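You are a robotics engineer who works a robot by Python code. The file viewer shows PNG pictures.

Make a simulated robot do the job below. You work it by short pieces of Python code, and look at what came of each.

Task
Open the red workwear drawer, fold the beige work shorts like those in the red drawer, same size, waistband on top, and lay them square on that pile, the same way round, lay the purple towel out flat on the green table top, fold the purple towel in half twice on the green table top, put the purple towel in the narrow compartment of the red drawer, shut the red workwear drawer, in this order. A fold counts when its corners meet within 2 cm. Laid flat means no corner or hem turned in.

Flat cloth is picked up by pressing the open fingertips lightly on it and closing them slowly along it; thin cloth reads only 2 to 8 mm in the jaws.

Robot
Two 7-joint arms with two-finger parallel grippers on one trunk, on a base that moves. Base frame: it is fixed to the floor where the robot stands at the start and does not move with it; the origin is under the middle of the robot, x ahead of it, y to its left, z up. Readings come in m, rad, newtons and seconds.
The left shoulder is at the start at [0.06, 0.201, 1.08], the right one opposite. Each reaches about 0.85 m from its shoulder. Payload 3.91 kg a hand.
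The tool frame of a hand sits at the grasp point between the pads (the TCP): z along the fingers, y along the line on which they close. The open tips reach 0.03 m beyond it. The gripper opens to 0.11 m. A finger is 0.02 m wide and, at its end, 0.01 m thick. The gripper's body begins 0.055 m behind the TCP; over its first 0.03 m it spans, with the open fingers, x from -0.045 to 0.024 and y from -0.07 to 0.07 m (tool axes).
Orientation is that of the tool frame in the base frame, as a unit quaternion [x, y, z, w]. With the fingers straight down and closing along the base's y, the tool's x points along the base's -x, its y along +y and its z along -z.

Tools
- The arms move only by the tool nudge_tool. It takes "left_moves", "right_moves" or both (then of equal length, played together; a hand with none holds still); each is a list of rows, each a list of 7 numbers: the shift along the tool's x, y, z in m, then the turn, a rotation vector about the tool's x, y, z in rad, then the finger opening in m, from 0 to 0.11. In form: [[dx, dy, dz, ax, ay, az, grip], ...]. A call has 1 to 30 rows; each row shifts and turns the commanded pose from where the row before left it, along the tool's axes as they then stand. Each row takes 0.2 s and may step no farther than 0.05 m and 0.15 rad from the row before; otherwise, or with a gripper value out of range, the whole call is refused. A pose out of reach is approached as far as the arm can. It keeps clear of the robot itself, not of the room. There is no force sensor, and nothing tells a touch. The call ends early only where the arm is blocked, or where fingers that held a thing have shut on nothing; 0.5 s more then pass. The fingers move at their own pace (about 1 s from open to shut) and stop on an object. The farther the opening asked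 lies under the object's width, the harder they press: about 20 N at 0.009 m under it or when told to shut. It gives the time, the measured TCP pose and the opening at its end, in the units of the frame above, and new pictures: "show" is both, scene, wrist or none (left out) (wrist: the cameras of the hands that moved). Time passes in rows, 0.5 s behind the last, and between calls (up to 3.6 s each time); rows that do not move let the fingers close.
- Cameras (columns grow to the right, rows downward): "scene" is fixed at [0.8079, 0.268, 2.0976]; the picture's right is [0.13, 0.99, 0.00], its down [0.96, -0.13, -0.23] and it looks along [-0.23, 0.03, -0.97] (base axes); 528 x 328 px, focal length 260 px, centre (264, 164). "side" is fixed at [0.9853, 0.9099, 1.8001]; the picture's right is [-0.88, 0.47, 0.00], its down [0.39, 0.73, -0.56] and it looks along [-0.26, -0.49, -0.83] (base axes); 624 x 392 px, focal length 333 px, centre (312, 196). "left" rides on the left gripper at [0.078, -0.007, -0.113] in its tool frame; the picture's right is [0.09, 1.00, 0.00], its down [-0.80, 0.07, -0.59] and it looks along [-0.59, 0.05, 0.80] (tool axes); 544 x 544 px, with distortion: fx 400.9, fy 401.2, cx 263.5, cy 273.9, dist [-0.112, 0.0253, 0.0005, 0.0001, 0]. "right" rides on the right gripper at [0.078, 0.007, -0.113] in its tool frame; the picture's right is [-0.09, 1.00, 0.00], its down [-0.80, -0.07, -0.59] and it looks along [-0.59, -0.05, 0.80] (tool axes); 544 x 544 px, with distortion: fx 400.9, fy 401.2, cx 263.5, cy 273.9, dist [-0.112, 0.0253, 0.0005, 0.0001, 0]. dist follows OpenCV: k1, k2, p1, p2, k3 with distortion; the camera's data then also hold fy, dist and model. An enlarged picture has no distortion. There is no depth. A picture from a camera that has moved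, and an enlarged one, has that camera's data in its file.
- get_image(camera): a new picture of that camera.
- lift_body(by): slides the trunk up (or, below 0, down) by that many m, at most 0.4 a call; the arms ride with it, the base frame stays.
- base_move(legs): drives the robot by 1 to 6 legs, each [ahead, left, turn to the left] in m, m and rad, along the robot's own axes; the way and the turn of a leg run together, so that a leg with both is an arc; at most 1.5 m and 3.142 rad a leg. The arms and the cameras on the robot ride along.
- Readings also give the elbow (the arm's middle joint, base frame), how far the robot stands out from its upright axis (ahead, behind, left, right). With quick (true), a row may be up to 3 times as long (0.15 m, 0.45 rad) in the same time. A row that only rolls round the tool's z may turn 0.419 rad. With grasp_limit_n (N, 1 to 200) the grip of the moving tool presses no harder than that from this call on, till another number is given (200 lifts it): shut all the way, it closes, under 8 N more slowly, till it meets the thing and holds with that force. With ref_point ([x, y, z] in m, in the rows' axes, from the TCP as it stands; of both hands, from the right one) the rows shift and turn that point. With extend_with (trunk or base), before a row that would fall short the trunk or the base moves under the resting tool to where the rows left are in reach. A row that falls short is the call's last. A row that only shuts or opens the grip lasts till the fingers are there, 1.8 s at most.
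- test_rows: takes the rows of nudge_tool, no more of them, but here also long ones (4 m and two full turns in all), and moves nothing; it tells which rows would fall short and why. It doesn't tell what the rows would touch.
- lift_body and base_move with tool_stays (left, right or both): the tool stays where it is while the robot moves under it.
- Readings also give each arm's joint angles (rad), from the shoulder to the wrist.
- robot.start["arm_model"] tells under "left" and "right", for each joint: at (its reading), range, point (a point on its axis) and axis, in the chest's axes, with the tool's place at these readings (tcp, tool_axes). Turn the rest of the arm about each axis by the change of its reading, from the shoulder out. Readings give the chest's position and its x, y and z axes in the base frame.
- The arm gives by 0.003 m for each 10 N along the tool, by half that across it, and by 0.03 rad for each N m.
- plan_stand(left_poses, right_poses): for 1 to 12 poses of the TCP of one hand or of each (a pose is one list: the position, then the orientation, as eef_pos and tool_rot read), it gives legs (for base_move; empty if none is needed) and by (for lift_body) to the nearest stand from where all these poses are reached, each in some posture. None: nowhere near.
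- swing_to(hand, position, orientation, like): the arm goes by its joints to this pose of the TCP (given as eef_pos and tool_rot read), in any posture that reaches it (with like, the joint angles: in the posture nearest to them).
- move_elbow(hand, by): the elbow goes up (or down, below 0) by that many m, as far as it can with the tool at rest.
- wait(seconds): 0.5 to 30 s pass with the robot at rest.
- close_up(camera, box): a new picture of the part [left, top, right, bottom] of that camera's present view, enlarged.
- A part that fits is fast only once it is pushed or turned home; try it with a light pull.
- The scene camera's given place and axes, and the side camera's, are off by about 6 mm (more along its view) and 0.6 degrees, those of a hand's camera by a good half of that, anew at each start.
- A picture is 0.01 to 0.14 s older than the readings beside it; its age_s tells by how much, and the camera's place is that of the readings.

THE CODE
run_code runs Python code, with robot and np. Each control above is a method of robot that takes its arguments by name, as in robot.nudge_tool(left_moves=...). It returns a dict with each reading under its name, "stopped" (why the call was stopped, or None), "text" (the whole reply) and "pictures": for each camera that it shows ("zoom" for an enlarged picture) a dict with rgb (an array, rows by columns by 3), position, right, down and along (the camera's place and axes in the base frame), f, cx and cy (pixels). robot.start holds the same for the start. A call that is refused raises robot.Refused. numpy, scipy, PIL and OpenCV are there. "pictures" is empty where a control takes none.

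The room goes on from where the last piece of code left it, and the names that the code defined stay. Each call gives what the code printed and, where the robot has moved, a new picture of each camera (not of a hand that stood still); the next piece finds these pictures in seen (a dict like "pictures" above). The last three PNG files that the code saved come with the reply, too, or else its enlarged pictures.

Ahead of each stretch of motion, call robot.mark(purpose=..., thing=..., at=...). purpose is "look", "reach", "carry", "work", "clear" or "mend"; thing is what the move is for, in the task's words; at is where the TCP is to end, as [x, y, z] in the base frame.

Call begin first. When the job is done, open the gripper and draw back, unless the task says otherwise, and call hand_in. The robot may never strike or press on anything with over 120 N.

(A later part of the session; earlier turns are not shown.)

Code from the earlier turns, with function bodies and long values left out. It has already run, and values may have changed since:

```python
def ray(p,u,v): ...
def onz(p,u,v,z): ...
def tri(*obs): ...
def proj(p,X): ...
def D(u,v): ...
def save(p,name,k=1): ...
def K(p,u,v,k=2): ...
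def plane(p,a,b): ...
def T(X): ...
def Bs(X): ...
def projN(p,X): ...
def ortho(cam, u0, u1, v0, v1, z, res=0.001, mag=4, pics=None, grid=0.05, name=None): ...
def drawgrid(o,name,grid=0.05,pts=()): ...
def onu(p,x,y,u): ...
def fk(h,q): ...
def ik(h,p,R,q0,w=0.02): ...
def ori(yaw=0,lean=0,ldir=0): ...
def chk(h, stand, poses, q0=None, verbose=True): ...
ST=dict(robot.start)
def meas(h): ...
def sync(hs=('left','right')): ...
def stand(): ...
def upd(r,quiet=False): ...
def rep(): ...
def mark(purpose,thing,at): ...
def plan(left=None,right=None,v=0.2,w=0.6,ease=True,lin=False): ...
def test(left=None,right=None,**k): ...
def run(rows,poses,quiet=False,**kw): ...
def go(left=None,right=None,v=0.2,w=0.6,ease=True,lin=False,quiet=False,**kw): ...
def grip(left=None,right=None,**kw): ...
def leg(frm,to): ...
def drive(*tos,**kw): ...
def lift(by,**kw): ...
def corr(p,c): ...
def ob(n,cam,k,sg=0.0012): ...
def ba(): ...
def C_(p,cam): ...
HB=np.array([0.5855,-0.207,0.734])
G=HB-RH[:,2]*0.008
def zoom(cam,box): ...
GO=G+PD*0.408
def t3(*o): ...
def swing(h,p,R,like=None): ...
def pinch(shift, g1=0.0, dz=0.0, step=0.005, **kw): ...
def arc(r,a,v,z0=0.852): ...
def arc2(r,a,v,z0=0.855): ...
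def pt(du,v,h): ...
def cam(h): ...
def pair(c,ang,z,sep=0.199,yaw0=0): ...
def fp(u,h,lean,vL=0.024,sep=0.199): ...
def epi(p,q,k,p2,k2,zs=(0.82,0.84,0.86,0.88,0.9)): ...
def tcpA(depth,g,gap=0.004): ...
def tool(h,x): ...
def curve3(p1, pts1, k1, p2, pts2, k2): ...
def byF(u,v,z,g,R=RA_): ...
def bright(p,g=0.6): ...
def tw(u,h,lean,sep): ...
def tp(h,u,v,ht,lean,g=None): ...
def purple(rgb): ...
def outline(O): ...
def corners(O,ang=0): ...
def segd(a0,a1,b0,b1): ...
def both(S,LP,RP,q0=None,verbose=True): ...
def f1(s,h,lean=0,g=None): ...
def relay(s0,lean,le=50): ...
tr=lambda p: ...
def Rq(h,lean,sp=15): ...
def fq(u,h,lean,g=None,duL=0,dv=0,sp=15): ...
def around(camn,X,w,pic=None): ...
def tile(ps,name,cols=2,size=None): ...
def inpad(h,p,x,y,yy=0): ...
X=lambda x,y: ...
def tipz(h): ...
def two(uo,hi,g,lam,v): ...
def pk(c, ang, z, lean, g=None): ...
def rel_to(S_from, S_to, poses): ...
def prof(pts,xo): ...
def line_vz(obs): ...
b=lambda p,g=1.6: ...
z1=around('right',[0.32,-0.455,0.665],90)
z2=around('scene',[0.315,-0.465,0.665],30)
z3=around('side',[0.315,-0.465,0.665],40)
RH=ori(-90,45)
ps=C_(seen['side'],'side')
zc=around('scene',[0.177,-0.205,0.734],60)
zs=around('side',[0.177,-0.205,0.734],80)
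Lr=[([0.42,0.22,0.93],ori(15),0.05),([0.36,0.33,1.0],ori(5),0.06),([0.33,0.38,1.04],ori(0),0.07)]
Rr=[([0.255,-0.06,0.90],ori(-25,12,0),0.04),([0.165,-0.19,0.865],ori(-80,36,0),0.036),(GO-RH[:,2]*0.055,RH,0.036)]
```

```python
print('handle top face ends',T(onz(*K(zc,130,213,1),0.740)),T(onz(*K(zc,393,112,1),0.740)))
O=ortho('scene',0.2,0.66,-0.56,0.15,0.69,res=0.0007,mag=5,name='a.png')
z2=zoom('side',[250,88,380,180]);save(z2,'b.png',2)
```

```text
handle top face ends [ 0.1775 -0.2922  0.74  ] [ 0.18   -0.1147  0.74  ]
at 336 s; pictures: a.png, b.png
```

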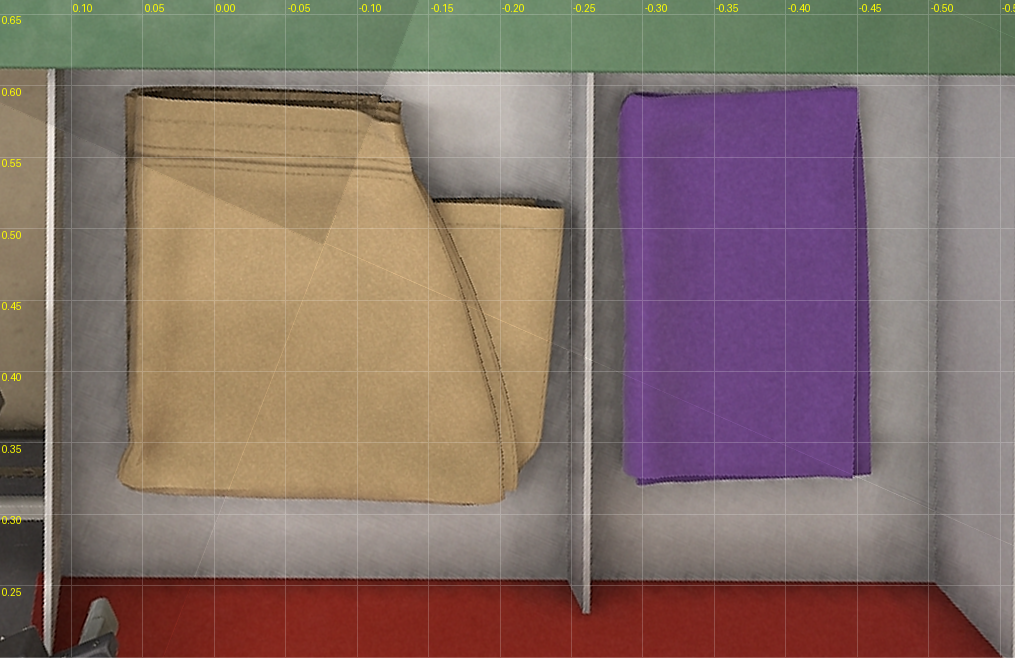

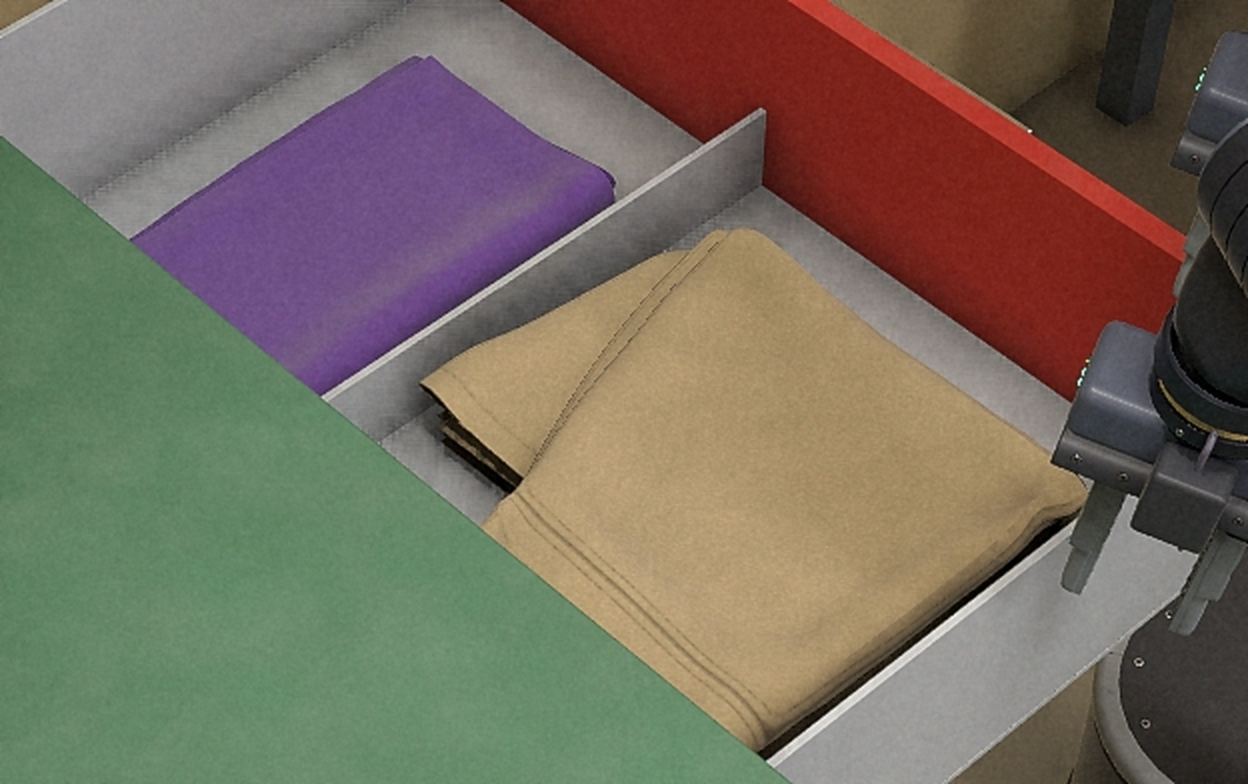

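```python
GO2=GO+[0.001,0,0]
Lr=[([0.42,0.22,0.93],ori(15),0.05),([0.36,0.33,1.0],ori(5),0.07),([0.335,0.37,1.03],ori(0),0.08),([0.33,0.38,1.04],ori(0),0.08)]
Rr=[([0.255,-0.06,0.90],ori(-25,12,0),0.04),([0.165,-0.19,0.865],ori(-80,36,0),0.036),(GO2-RH[:,2]*0.055,RH,0.036),(GO2,RH,0.036)]
r=test(Lr,Rr,v=[0.2,0.2,0.15,0.08],w=0.7);assert 'every row' in r['text']
go(left=Lr,right=Rr,v=[0.2,0.2,0.15,0.08],w=0.7)
```

```text
23 rows: every row is in reach
t 341.7 stand [-0.1    0.163 -0.036  1.14 ]
  left [0.3303 0.3809 1.0396] err mm [ 0.3  0.9 -0.4] rot err 0.006 grip 0.0786 q [-0.16  0.41 -0.13  1.88 -0.38  0.9   0.29] elb [0.09 0.45 1.44]
  right [ 0.1722 -0.206   0.7469] err mm [-0.6 -1.   7.2] rot err 0.031 grip 0.0399 q [ 1.05  1.22 -0.26  2.15 -0.85 -1.2   1.11] elb [ 0.12 -0.33  1.15]
at 342 s; pictures: scene, right, left, side
```

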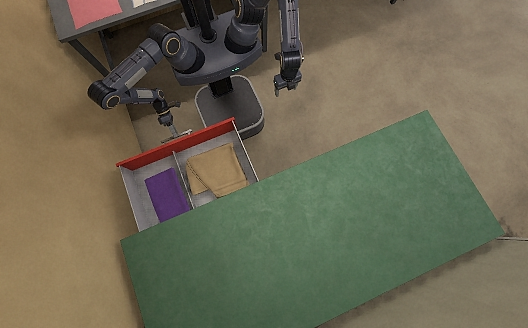

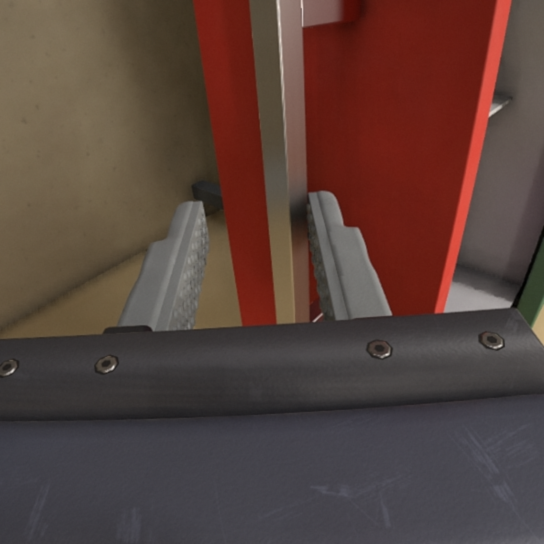

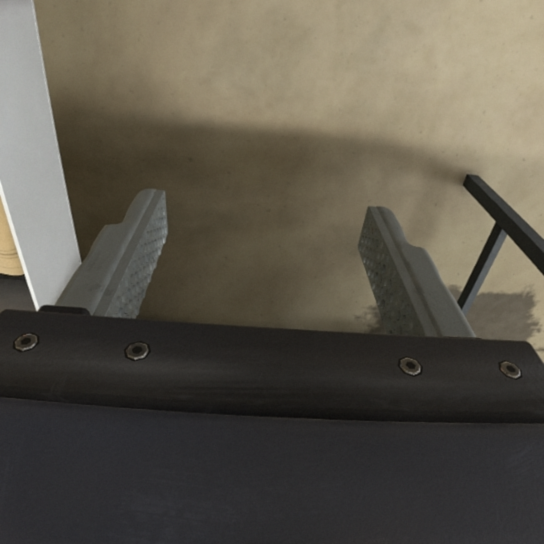

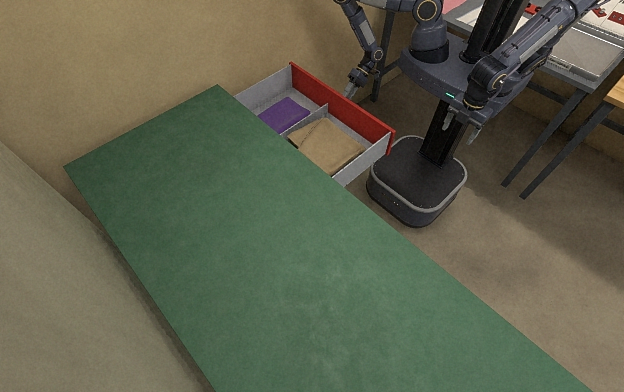

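```python
rep()
zc=around('scene',[0.19,-0.205,0.734],60);zs=around('side',[0.19,-0.205,0.734],80);zr=zoom('right',[150,100,400,350]);tile([zr,zc,zs],'a.png')
O=ortho('scene',0.2,0.66,-0.56,0.15,0.69,res=0.0007,mag=5,name='b.png')
```

```text
t 341.7 stand [-0.1    0.163 -0.036  1.14 ]
  left [0.3303 0.3809 1.0396] err mm [ 0.3  0.9 -0.4] rot err 0.006 grip 0.0786 q [-0.16  0.41 -0.13  1.88 -0.38  0.9   0.29] elb [0.09 0.45 1.44]
  right [ 0.1722 -0.206   0.7469] err mm [-0.6 -1.   7.2] rot err 0.031 grip 0.0399 q [ 1.05  1.22 -0.26  2.15 -0.85 -1.2   1.11] elb [ 0.12 -0.33  1.15]
tile 624 544
at 342 s; pictures: a.png, b.png
```

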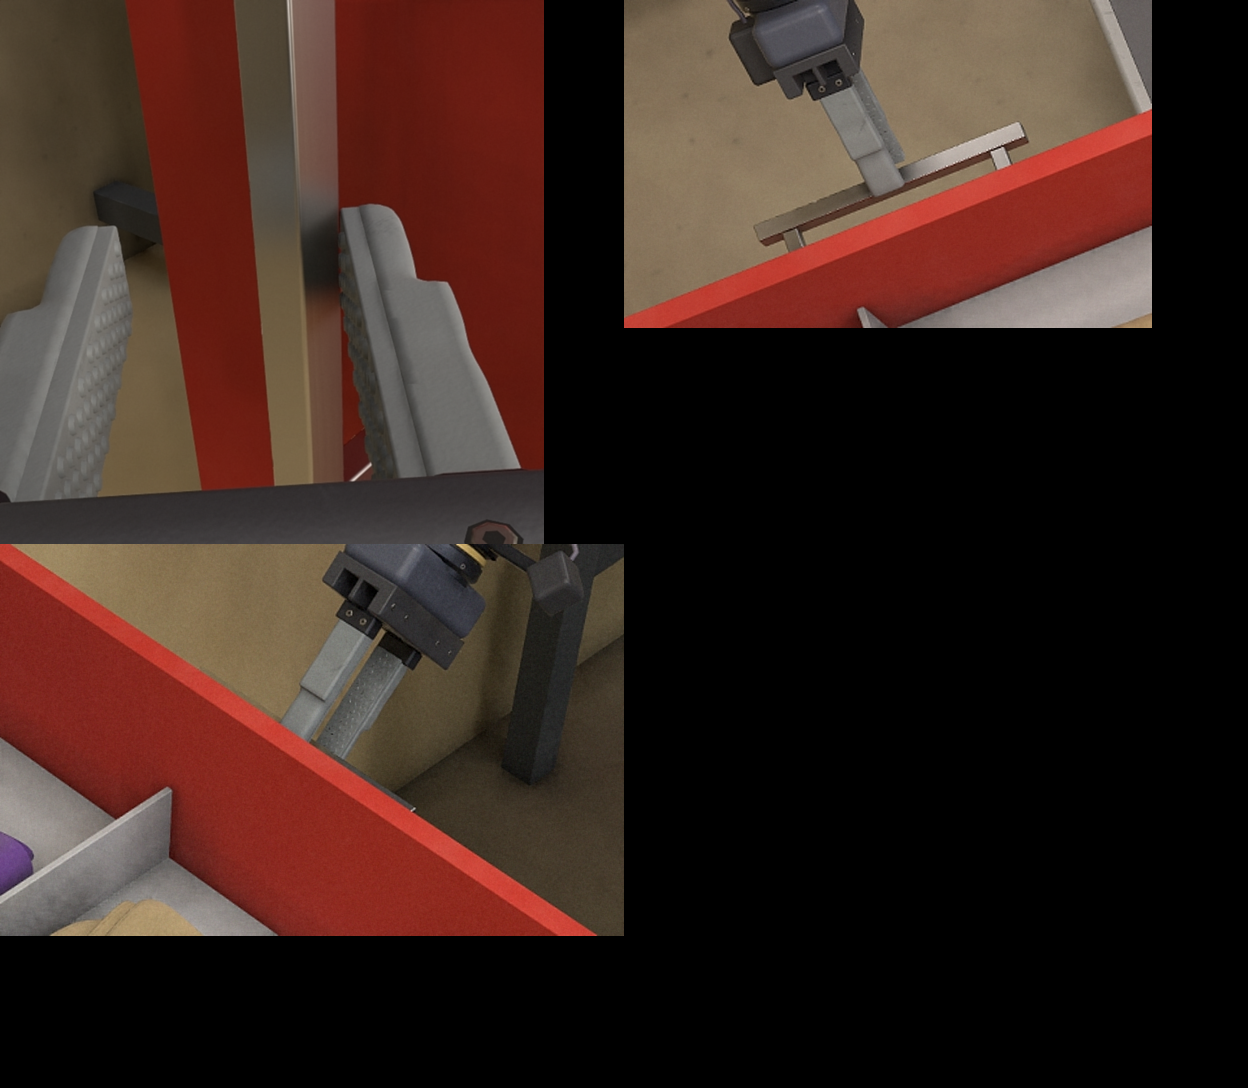

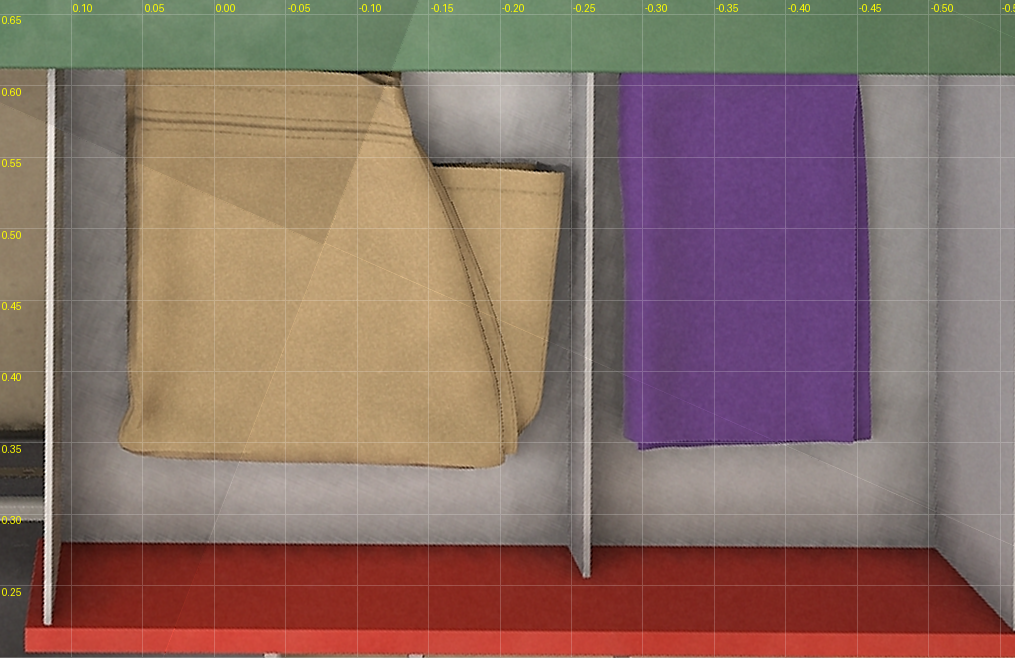

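```python
e1,e2=T(onz(*K(zc,756-624,231,1),0.740)),T(onz(*K(zc,1023-624,128,1),0.740));print(e1,e2)
HB2=np.array([(e1[0]+e2[0])/2,-0.205,0.734]);zt=RH[:,2];print(HB2)
mark('mend','red workwear drawer, handle',HB2-0.008*zt)
go(right=[([0.172,-0.205,0.752],RH,0.04),(HB2-0.028*zt,RH,0.04),(HB2-0.008*zt,RH,0.04)],v=0.04,lin=True)
```

```text
[ 0.2029 -0.2935  0.74  ] [ 0.2054 -0.1139  0.74  ]
[ 0.2041 -0.205   0.734 ]
t 344.2 stand [-0.1    0.163 -0.036  1.14 ]
  left [0.3307 0.3801 1.0401] err mm [0.7 0.1 0.1] rot err 0.007 grip 0.0786 q [-0.16  0.41 -0.12  1.88 -0.38  0.9   0.29] elb [0.09 0.45 1.44]
  right [ 0.1981 -0.2045  0.7397] err mm [-0.4  0.5  0. ] rot err 0.005 grip 0.0405 q [ 0.98  1.21 -0.22  2.12 -0.77 -1.12  1.12] elb [ 0.14 -0.33  1.16]
at 344 s; pictures: scene, right, side
```

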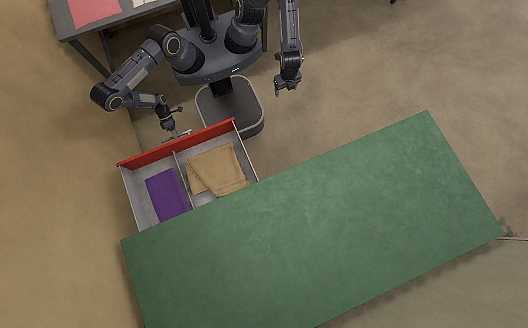

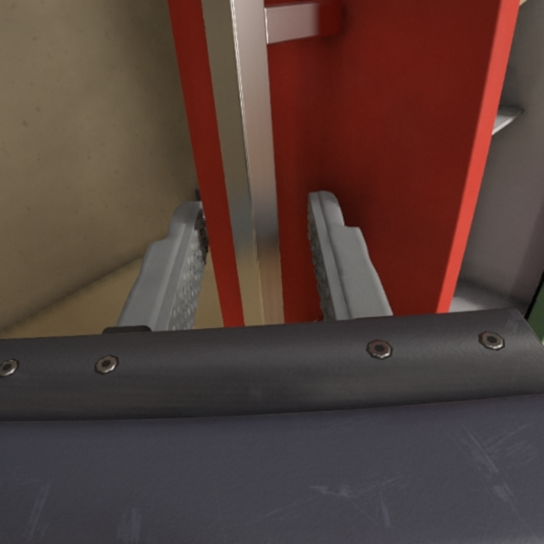

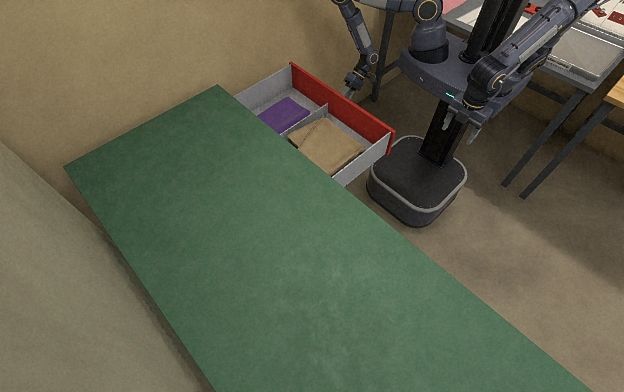

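```python
path=[(G+[-0.03,0.0002,0],RH),(G+[0.003,0,0],RH)]
r=test(None,path,v=[0.12,0.03]);assert 'every row' in r['text']
mark('work','shut the red workwear drawer',G)
grip(right=0.0)
go(right=path,v=[0.12,0.03],lin=True)
zs=around('scene',[0.6,-0.205,0.76],150);save(zs,'a.png',2)
```

```text
23 rows: every row is in reach
t 345.2 stand [-0.1    0.163 -0.036  1.14 ]
  left [0.3307 0.3801 1.04  ] err mm [ 0.7  0.1 -0. ] rot err 0.007 grip 0.0786 q [-0.16  0.41 -0.13  1.88 -0.38  0.9   0.29] elb [0.09 0.45 1.44]
  right [ 0.1981 -0.2044  0.7402] err mm [-0.4  0.6  0.5] rot err 0.006 grip 0.0168 q [ 0.99  1.21 -0.22  2.12 -0.78 -1.12  1.13] elb [ 0.13 -0.33  1.16]
t 350.2 stand [-0.1    0.163 -0.036  1.139]
  left [0.3304 0.38   1.0401] err mm [0.4 0.  0.1] rot err 0.006 grip 0.0786 q [-0.16  0.41 -0.13  1.88 -0.38  0.9   0.29] elb [0.09 0.45 1.44]
  right [ 0.5801 -0.207   0.7402] err mm [-2.7 -0.   0.5] rot err 0.007 grip 0.0168 q [ 0.53  1.4   0.11  1.04 -0.47 -0.14  1.36] elb [ 0.25 -0.22  1.14]
at 350 s; pictures: scene, right, side, a.png
```

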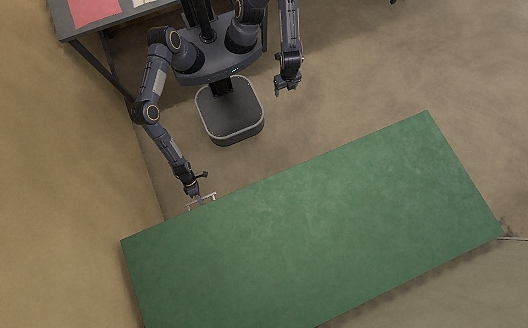

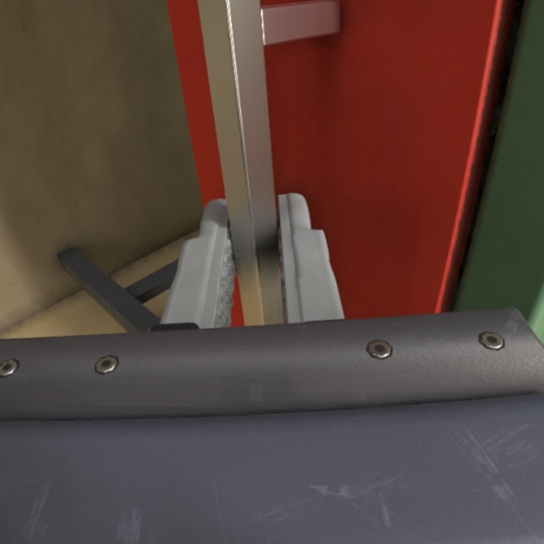

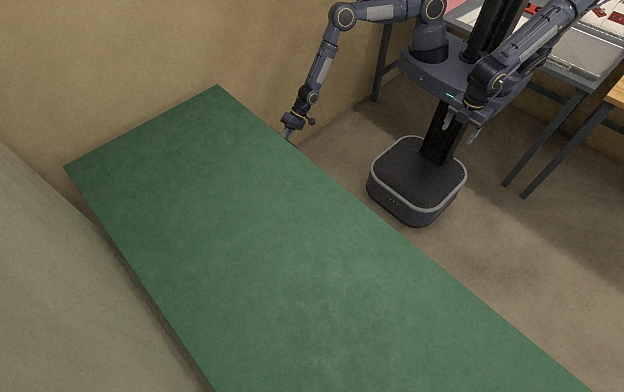

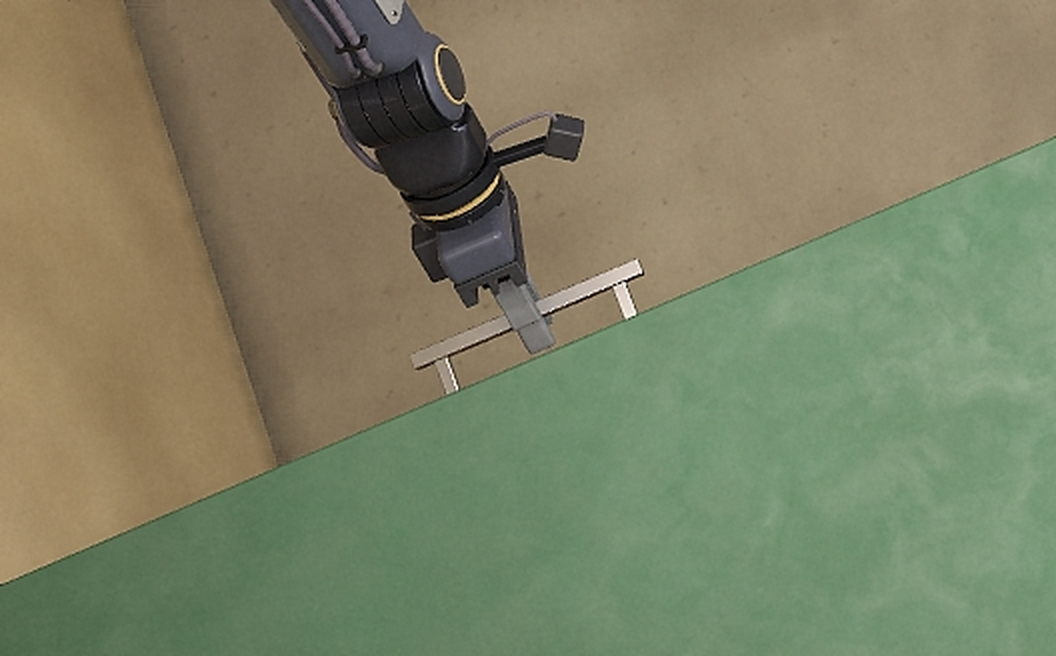

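```python
mark('clear','red workwear drawer',[0.42,-0.18,0.92])
go(right=[(G,RH,0.042)],v=0.02,quiet=True)
grip(right=0.042)
path=[(G-zt*0.055,RH,0.042),([0.42,-0.18,0.92],ori(-85,42,0),0.09)]
r=test(None,path,v=[0.08,0.18]);assert 'every row' in r['text']
go(right=path,v=[0.08,0.18])
zc=around('scene',[0.5855,-0.207,0.74],60);save(zc,'a.png',2)
```

```text
t 351.5 stand [-0.1    0.163 -0.036  1.139]
  left [0.3307 0.3803 1.04  ] err mm [ 0.7  0.3 -0. ] rot err 0.007 grip 0.0786 q [-0.16  0.41 -0.13  1.88 -0.38  0.9   0.29] elb [0.09 0.45 1.44]
  right [ 0.5793 -0.2055  0.7397] err mm [-0.6  1.5  0. ] rot err 0.003 grip 0.0417 q [ 0.53  1.4   0.1   1.06 -0.46 -0.16  1.36] elb [ 0.25 -0.21  1.14]
11 rows: every row is in reach
t 354.3 stand [-0.1    0.163 -0.036  1.139]
  left [0.3309 0.3804 1.0398] err mm [ 0.9  0.4 -0.2] rot err 0.007 grip 0.0786 q [-0.16  0.41 -0.12  1.88 -0.38  0.9   0.29] elb [0.09 0.45 1.44]
  right [ 0.4191 -0.1789  0.9203] err mm [-0.9  1.1  0.3] rot err 0.005 grip 0.0906 q [ 0.37  0.68 -0.1   1.98 -0.33 -0.33  1.28] elb [ 0.16 -0.2   1.36]
at 354 s; pictures: scene, right, side, a.png
```

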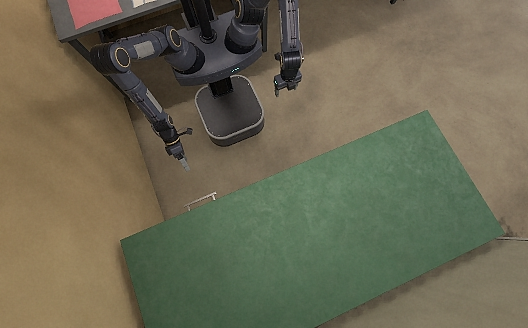

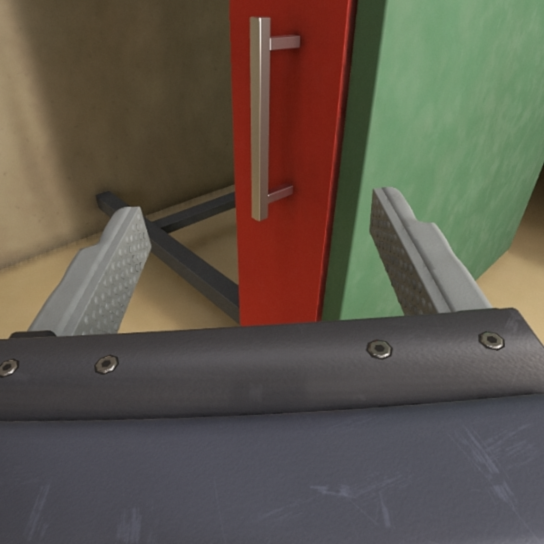

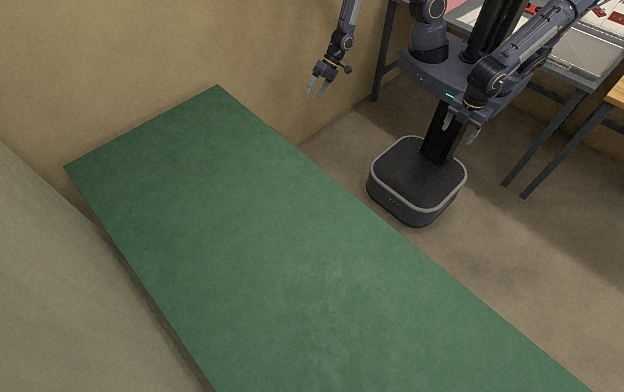

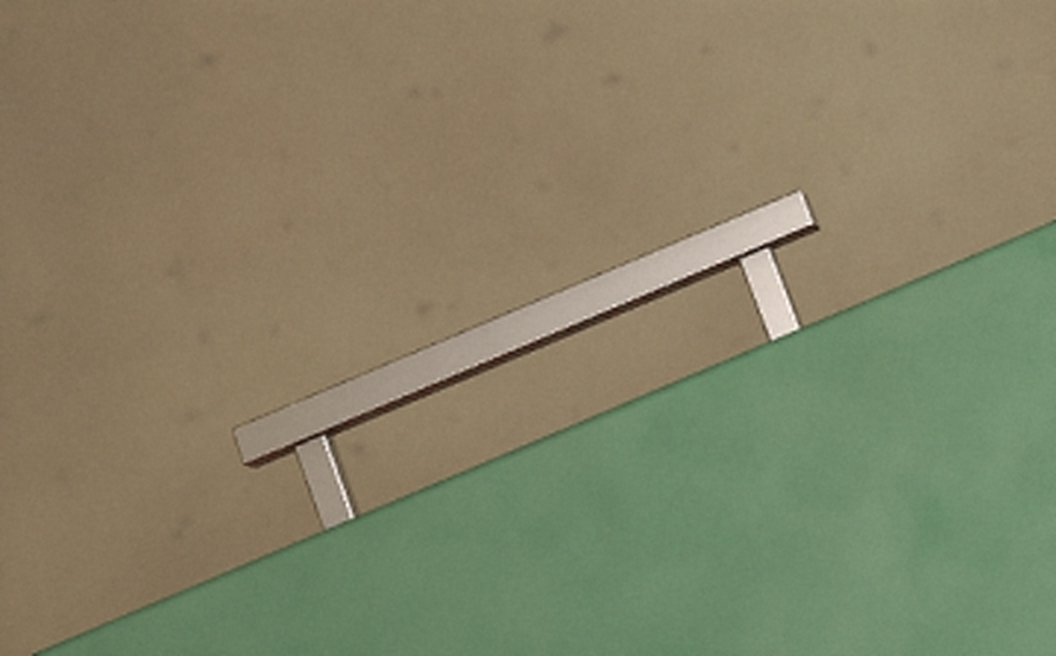

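```python
print(T(onz(*K(zc,238,446),0.740)),T(onz(*K(zc,806,207),0.740)),'start',HB)
s0_=robot.start['pictures'];now={c:robot.get_image(camera=c)['pictures'][c] for c in('scene','side')}
tile([s0_['scene'],now['scene'],s0_['side'],now['side']],'a.png')
```

```text
[ 0.5849 -0.2965  0.74  ] [ 0.5863 -0.1179  0.74  ] start [ 0.5855 -0.207   0.734 ]
tile 624 392
at 354 s; pictures: a.png
```

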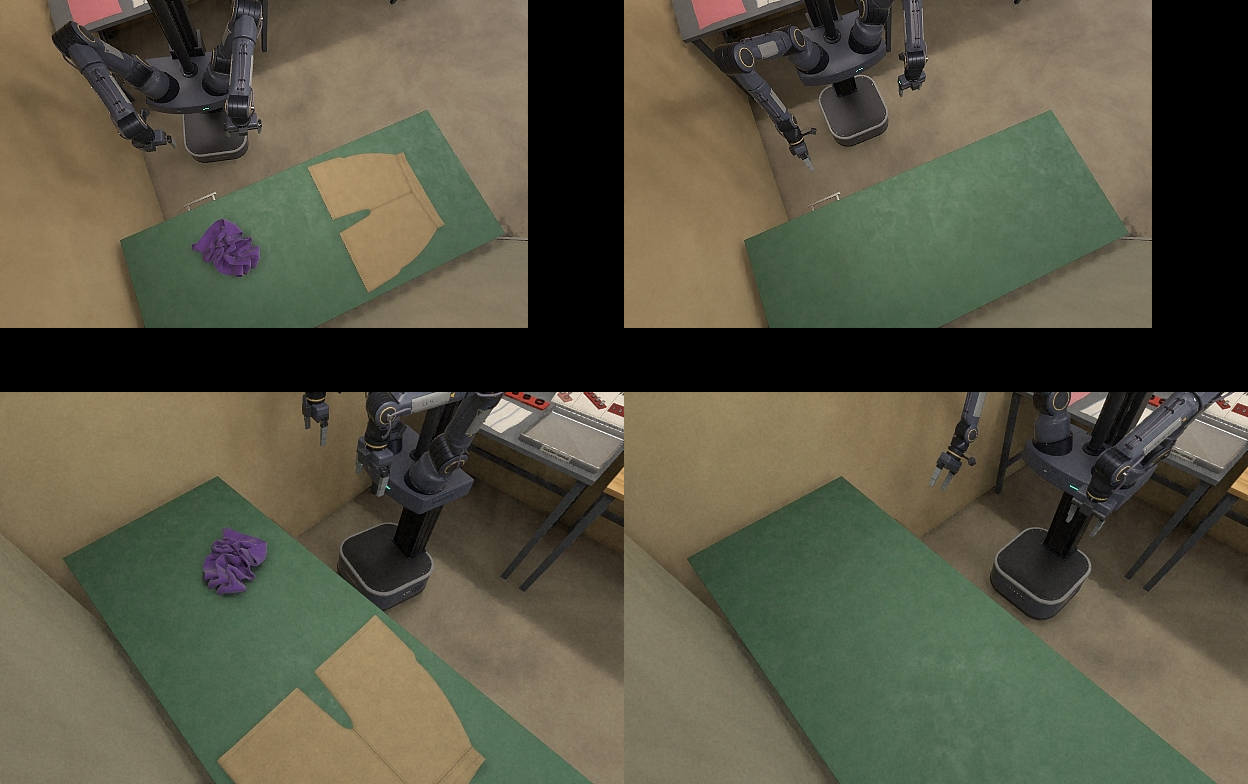

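Request:
hand_in()

```text
Handed in.
```

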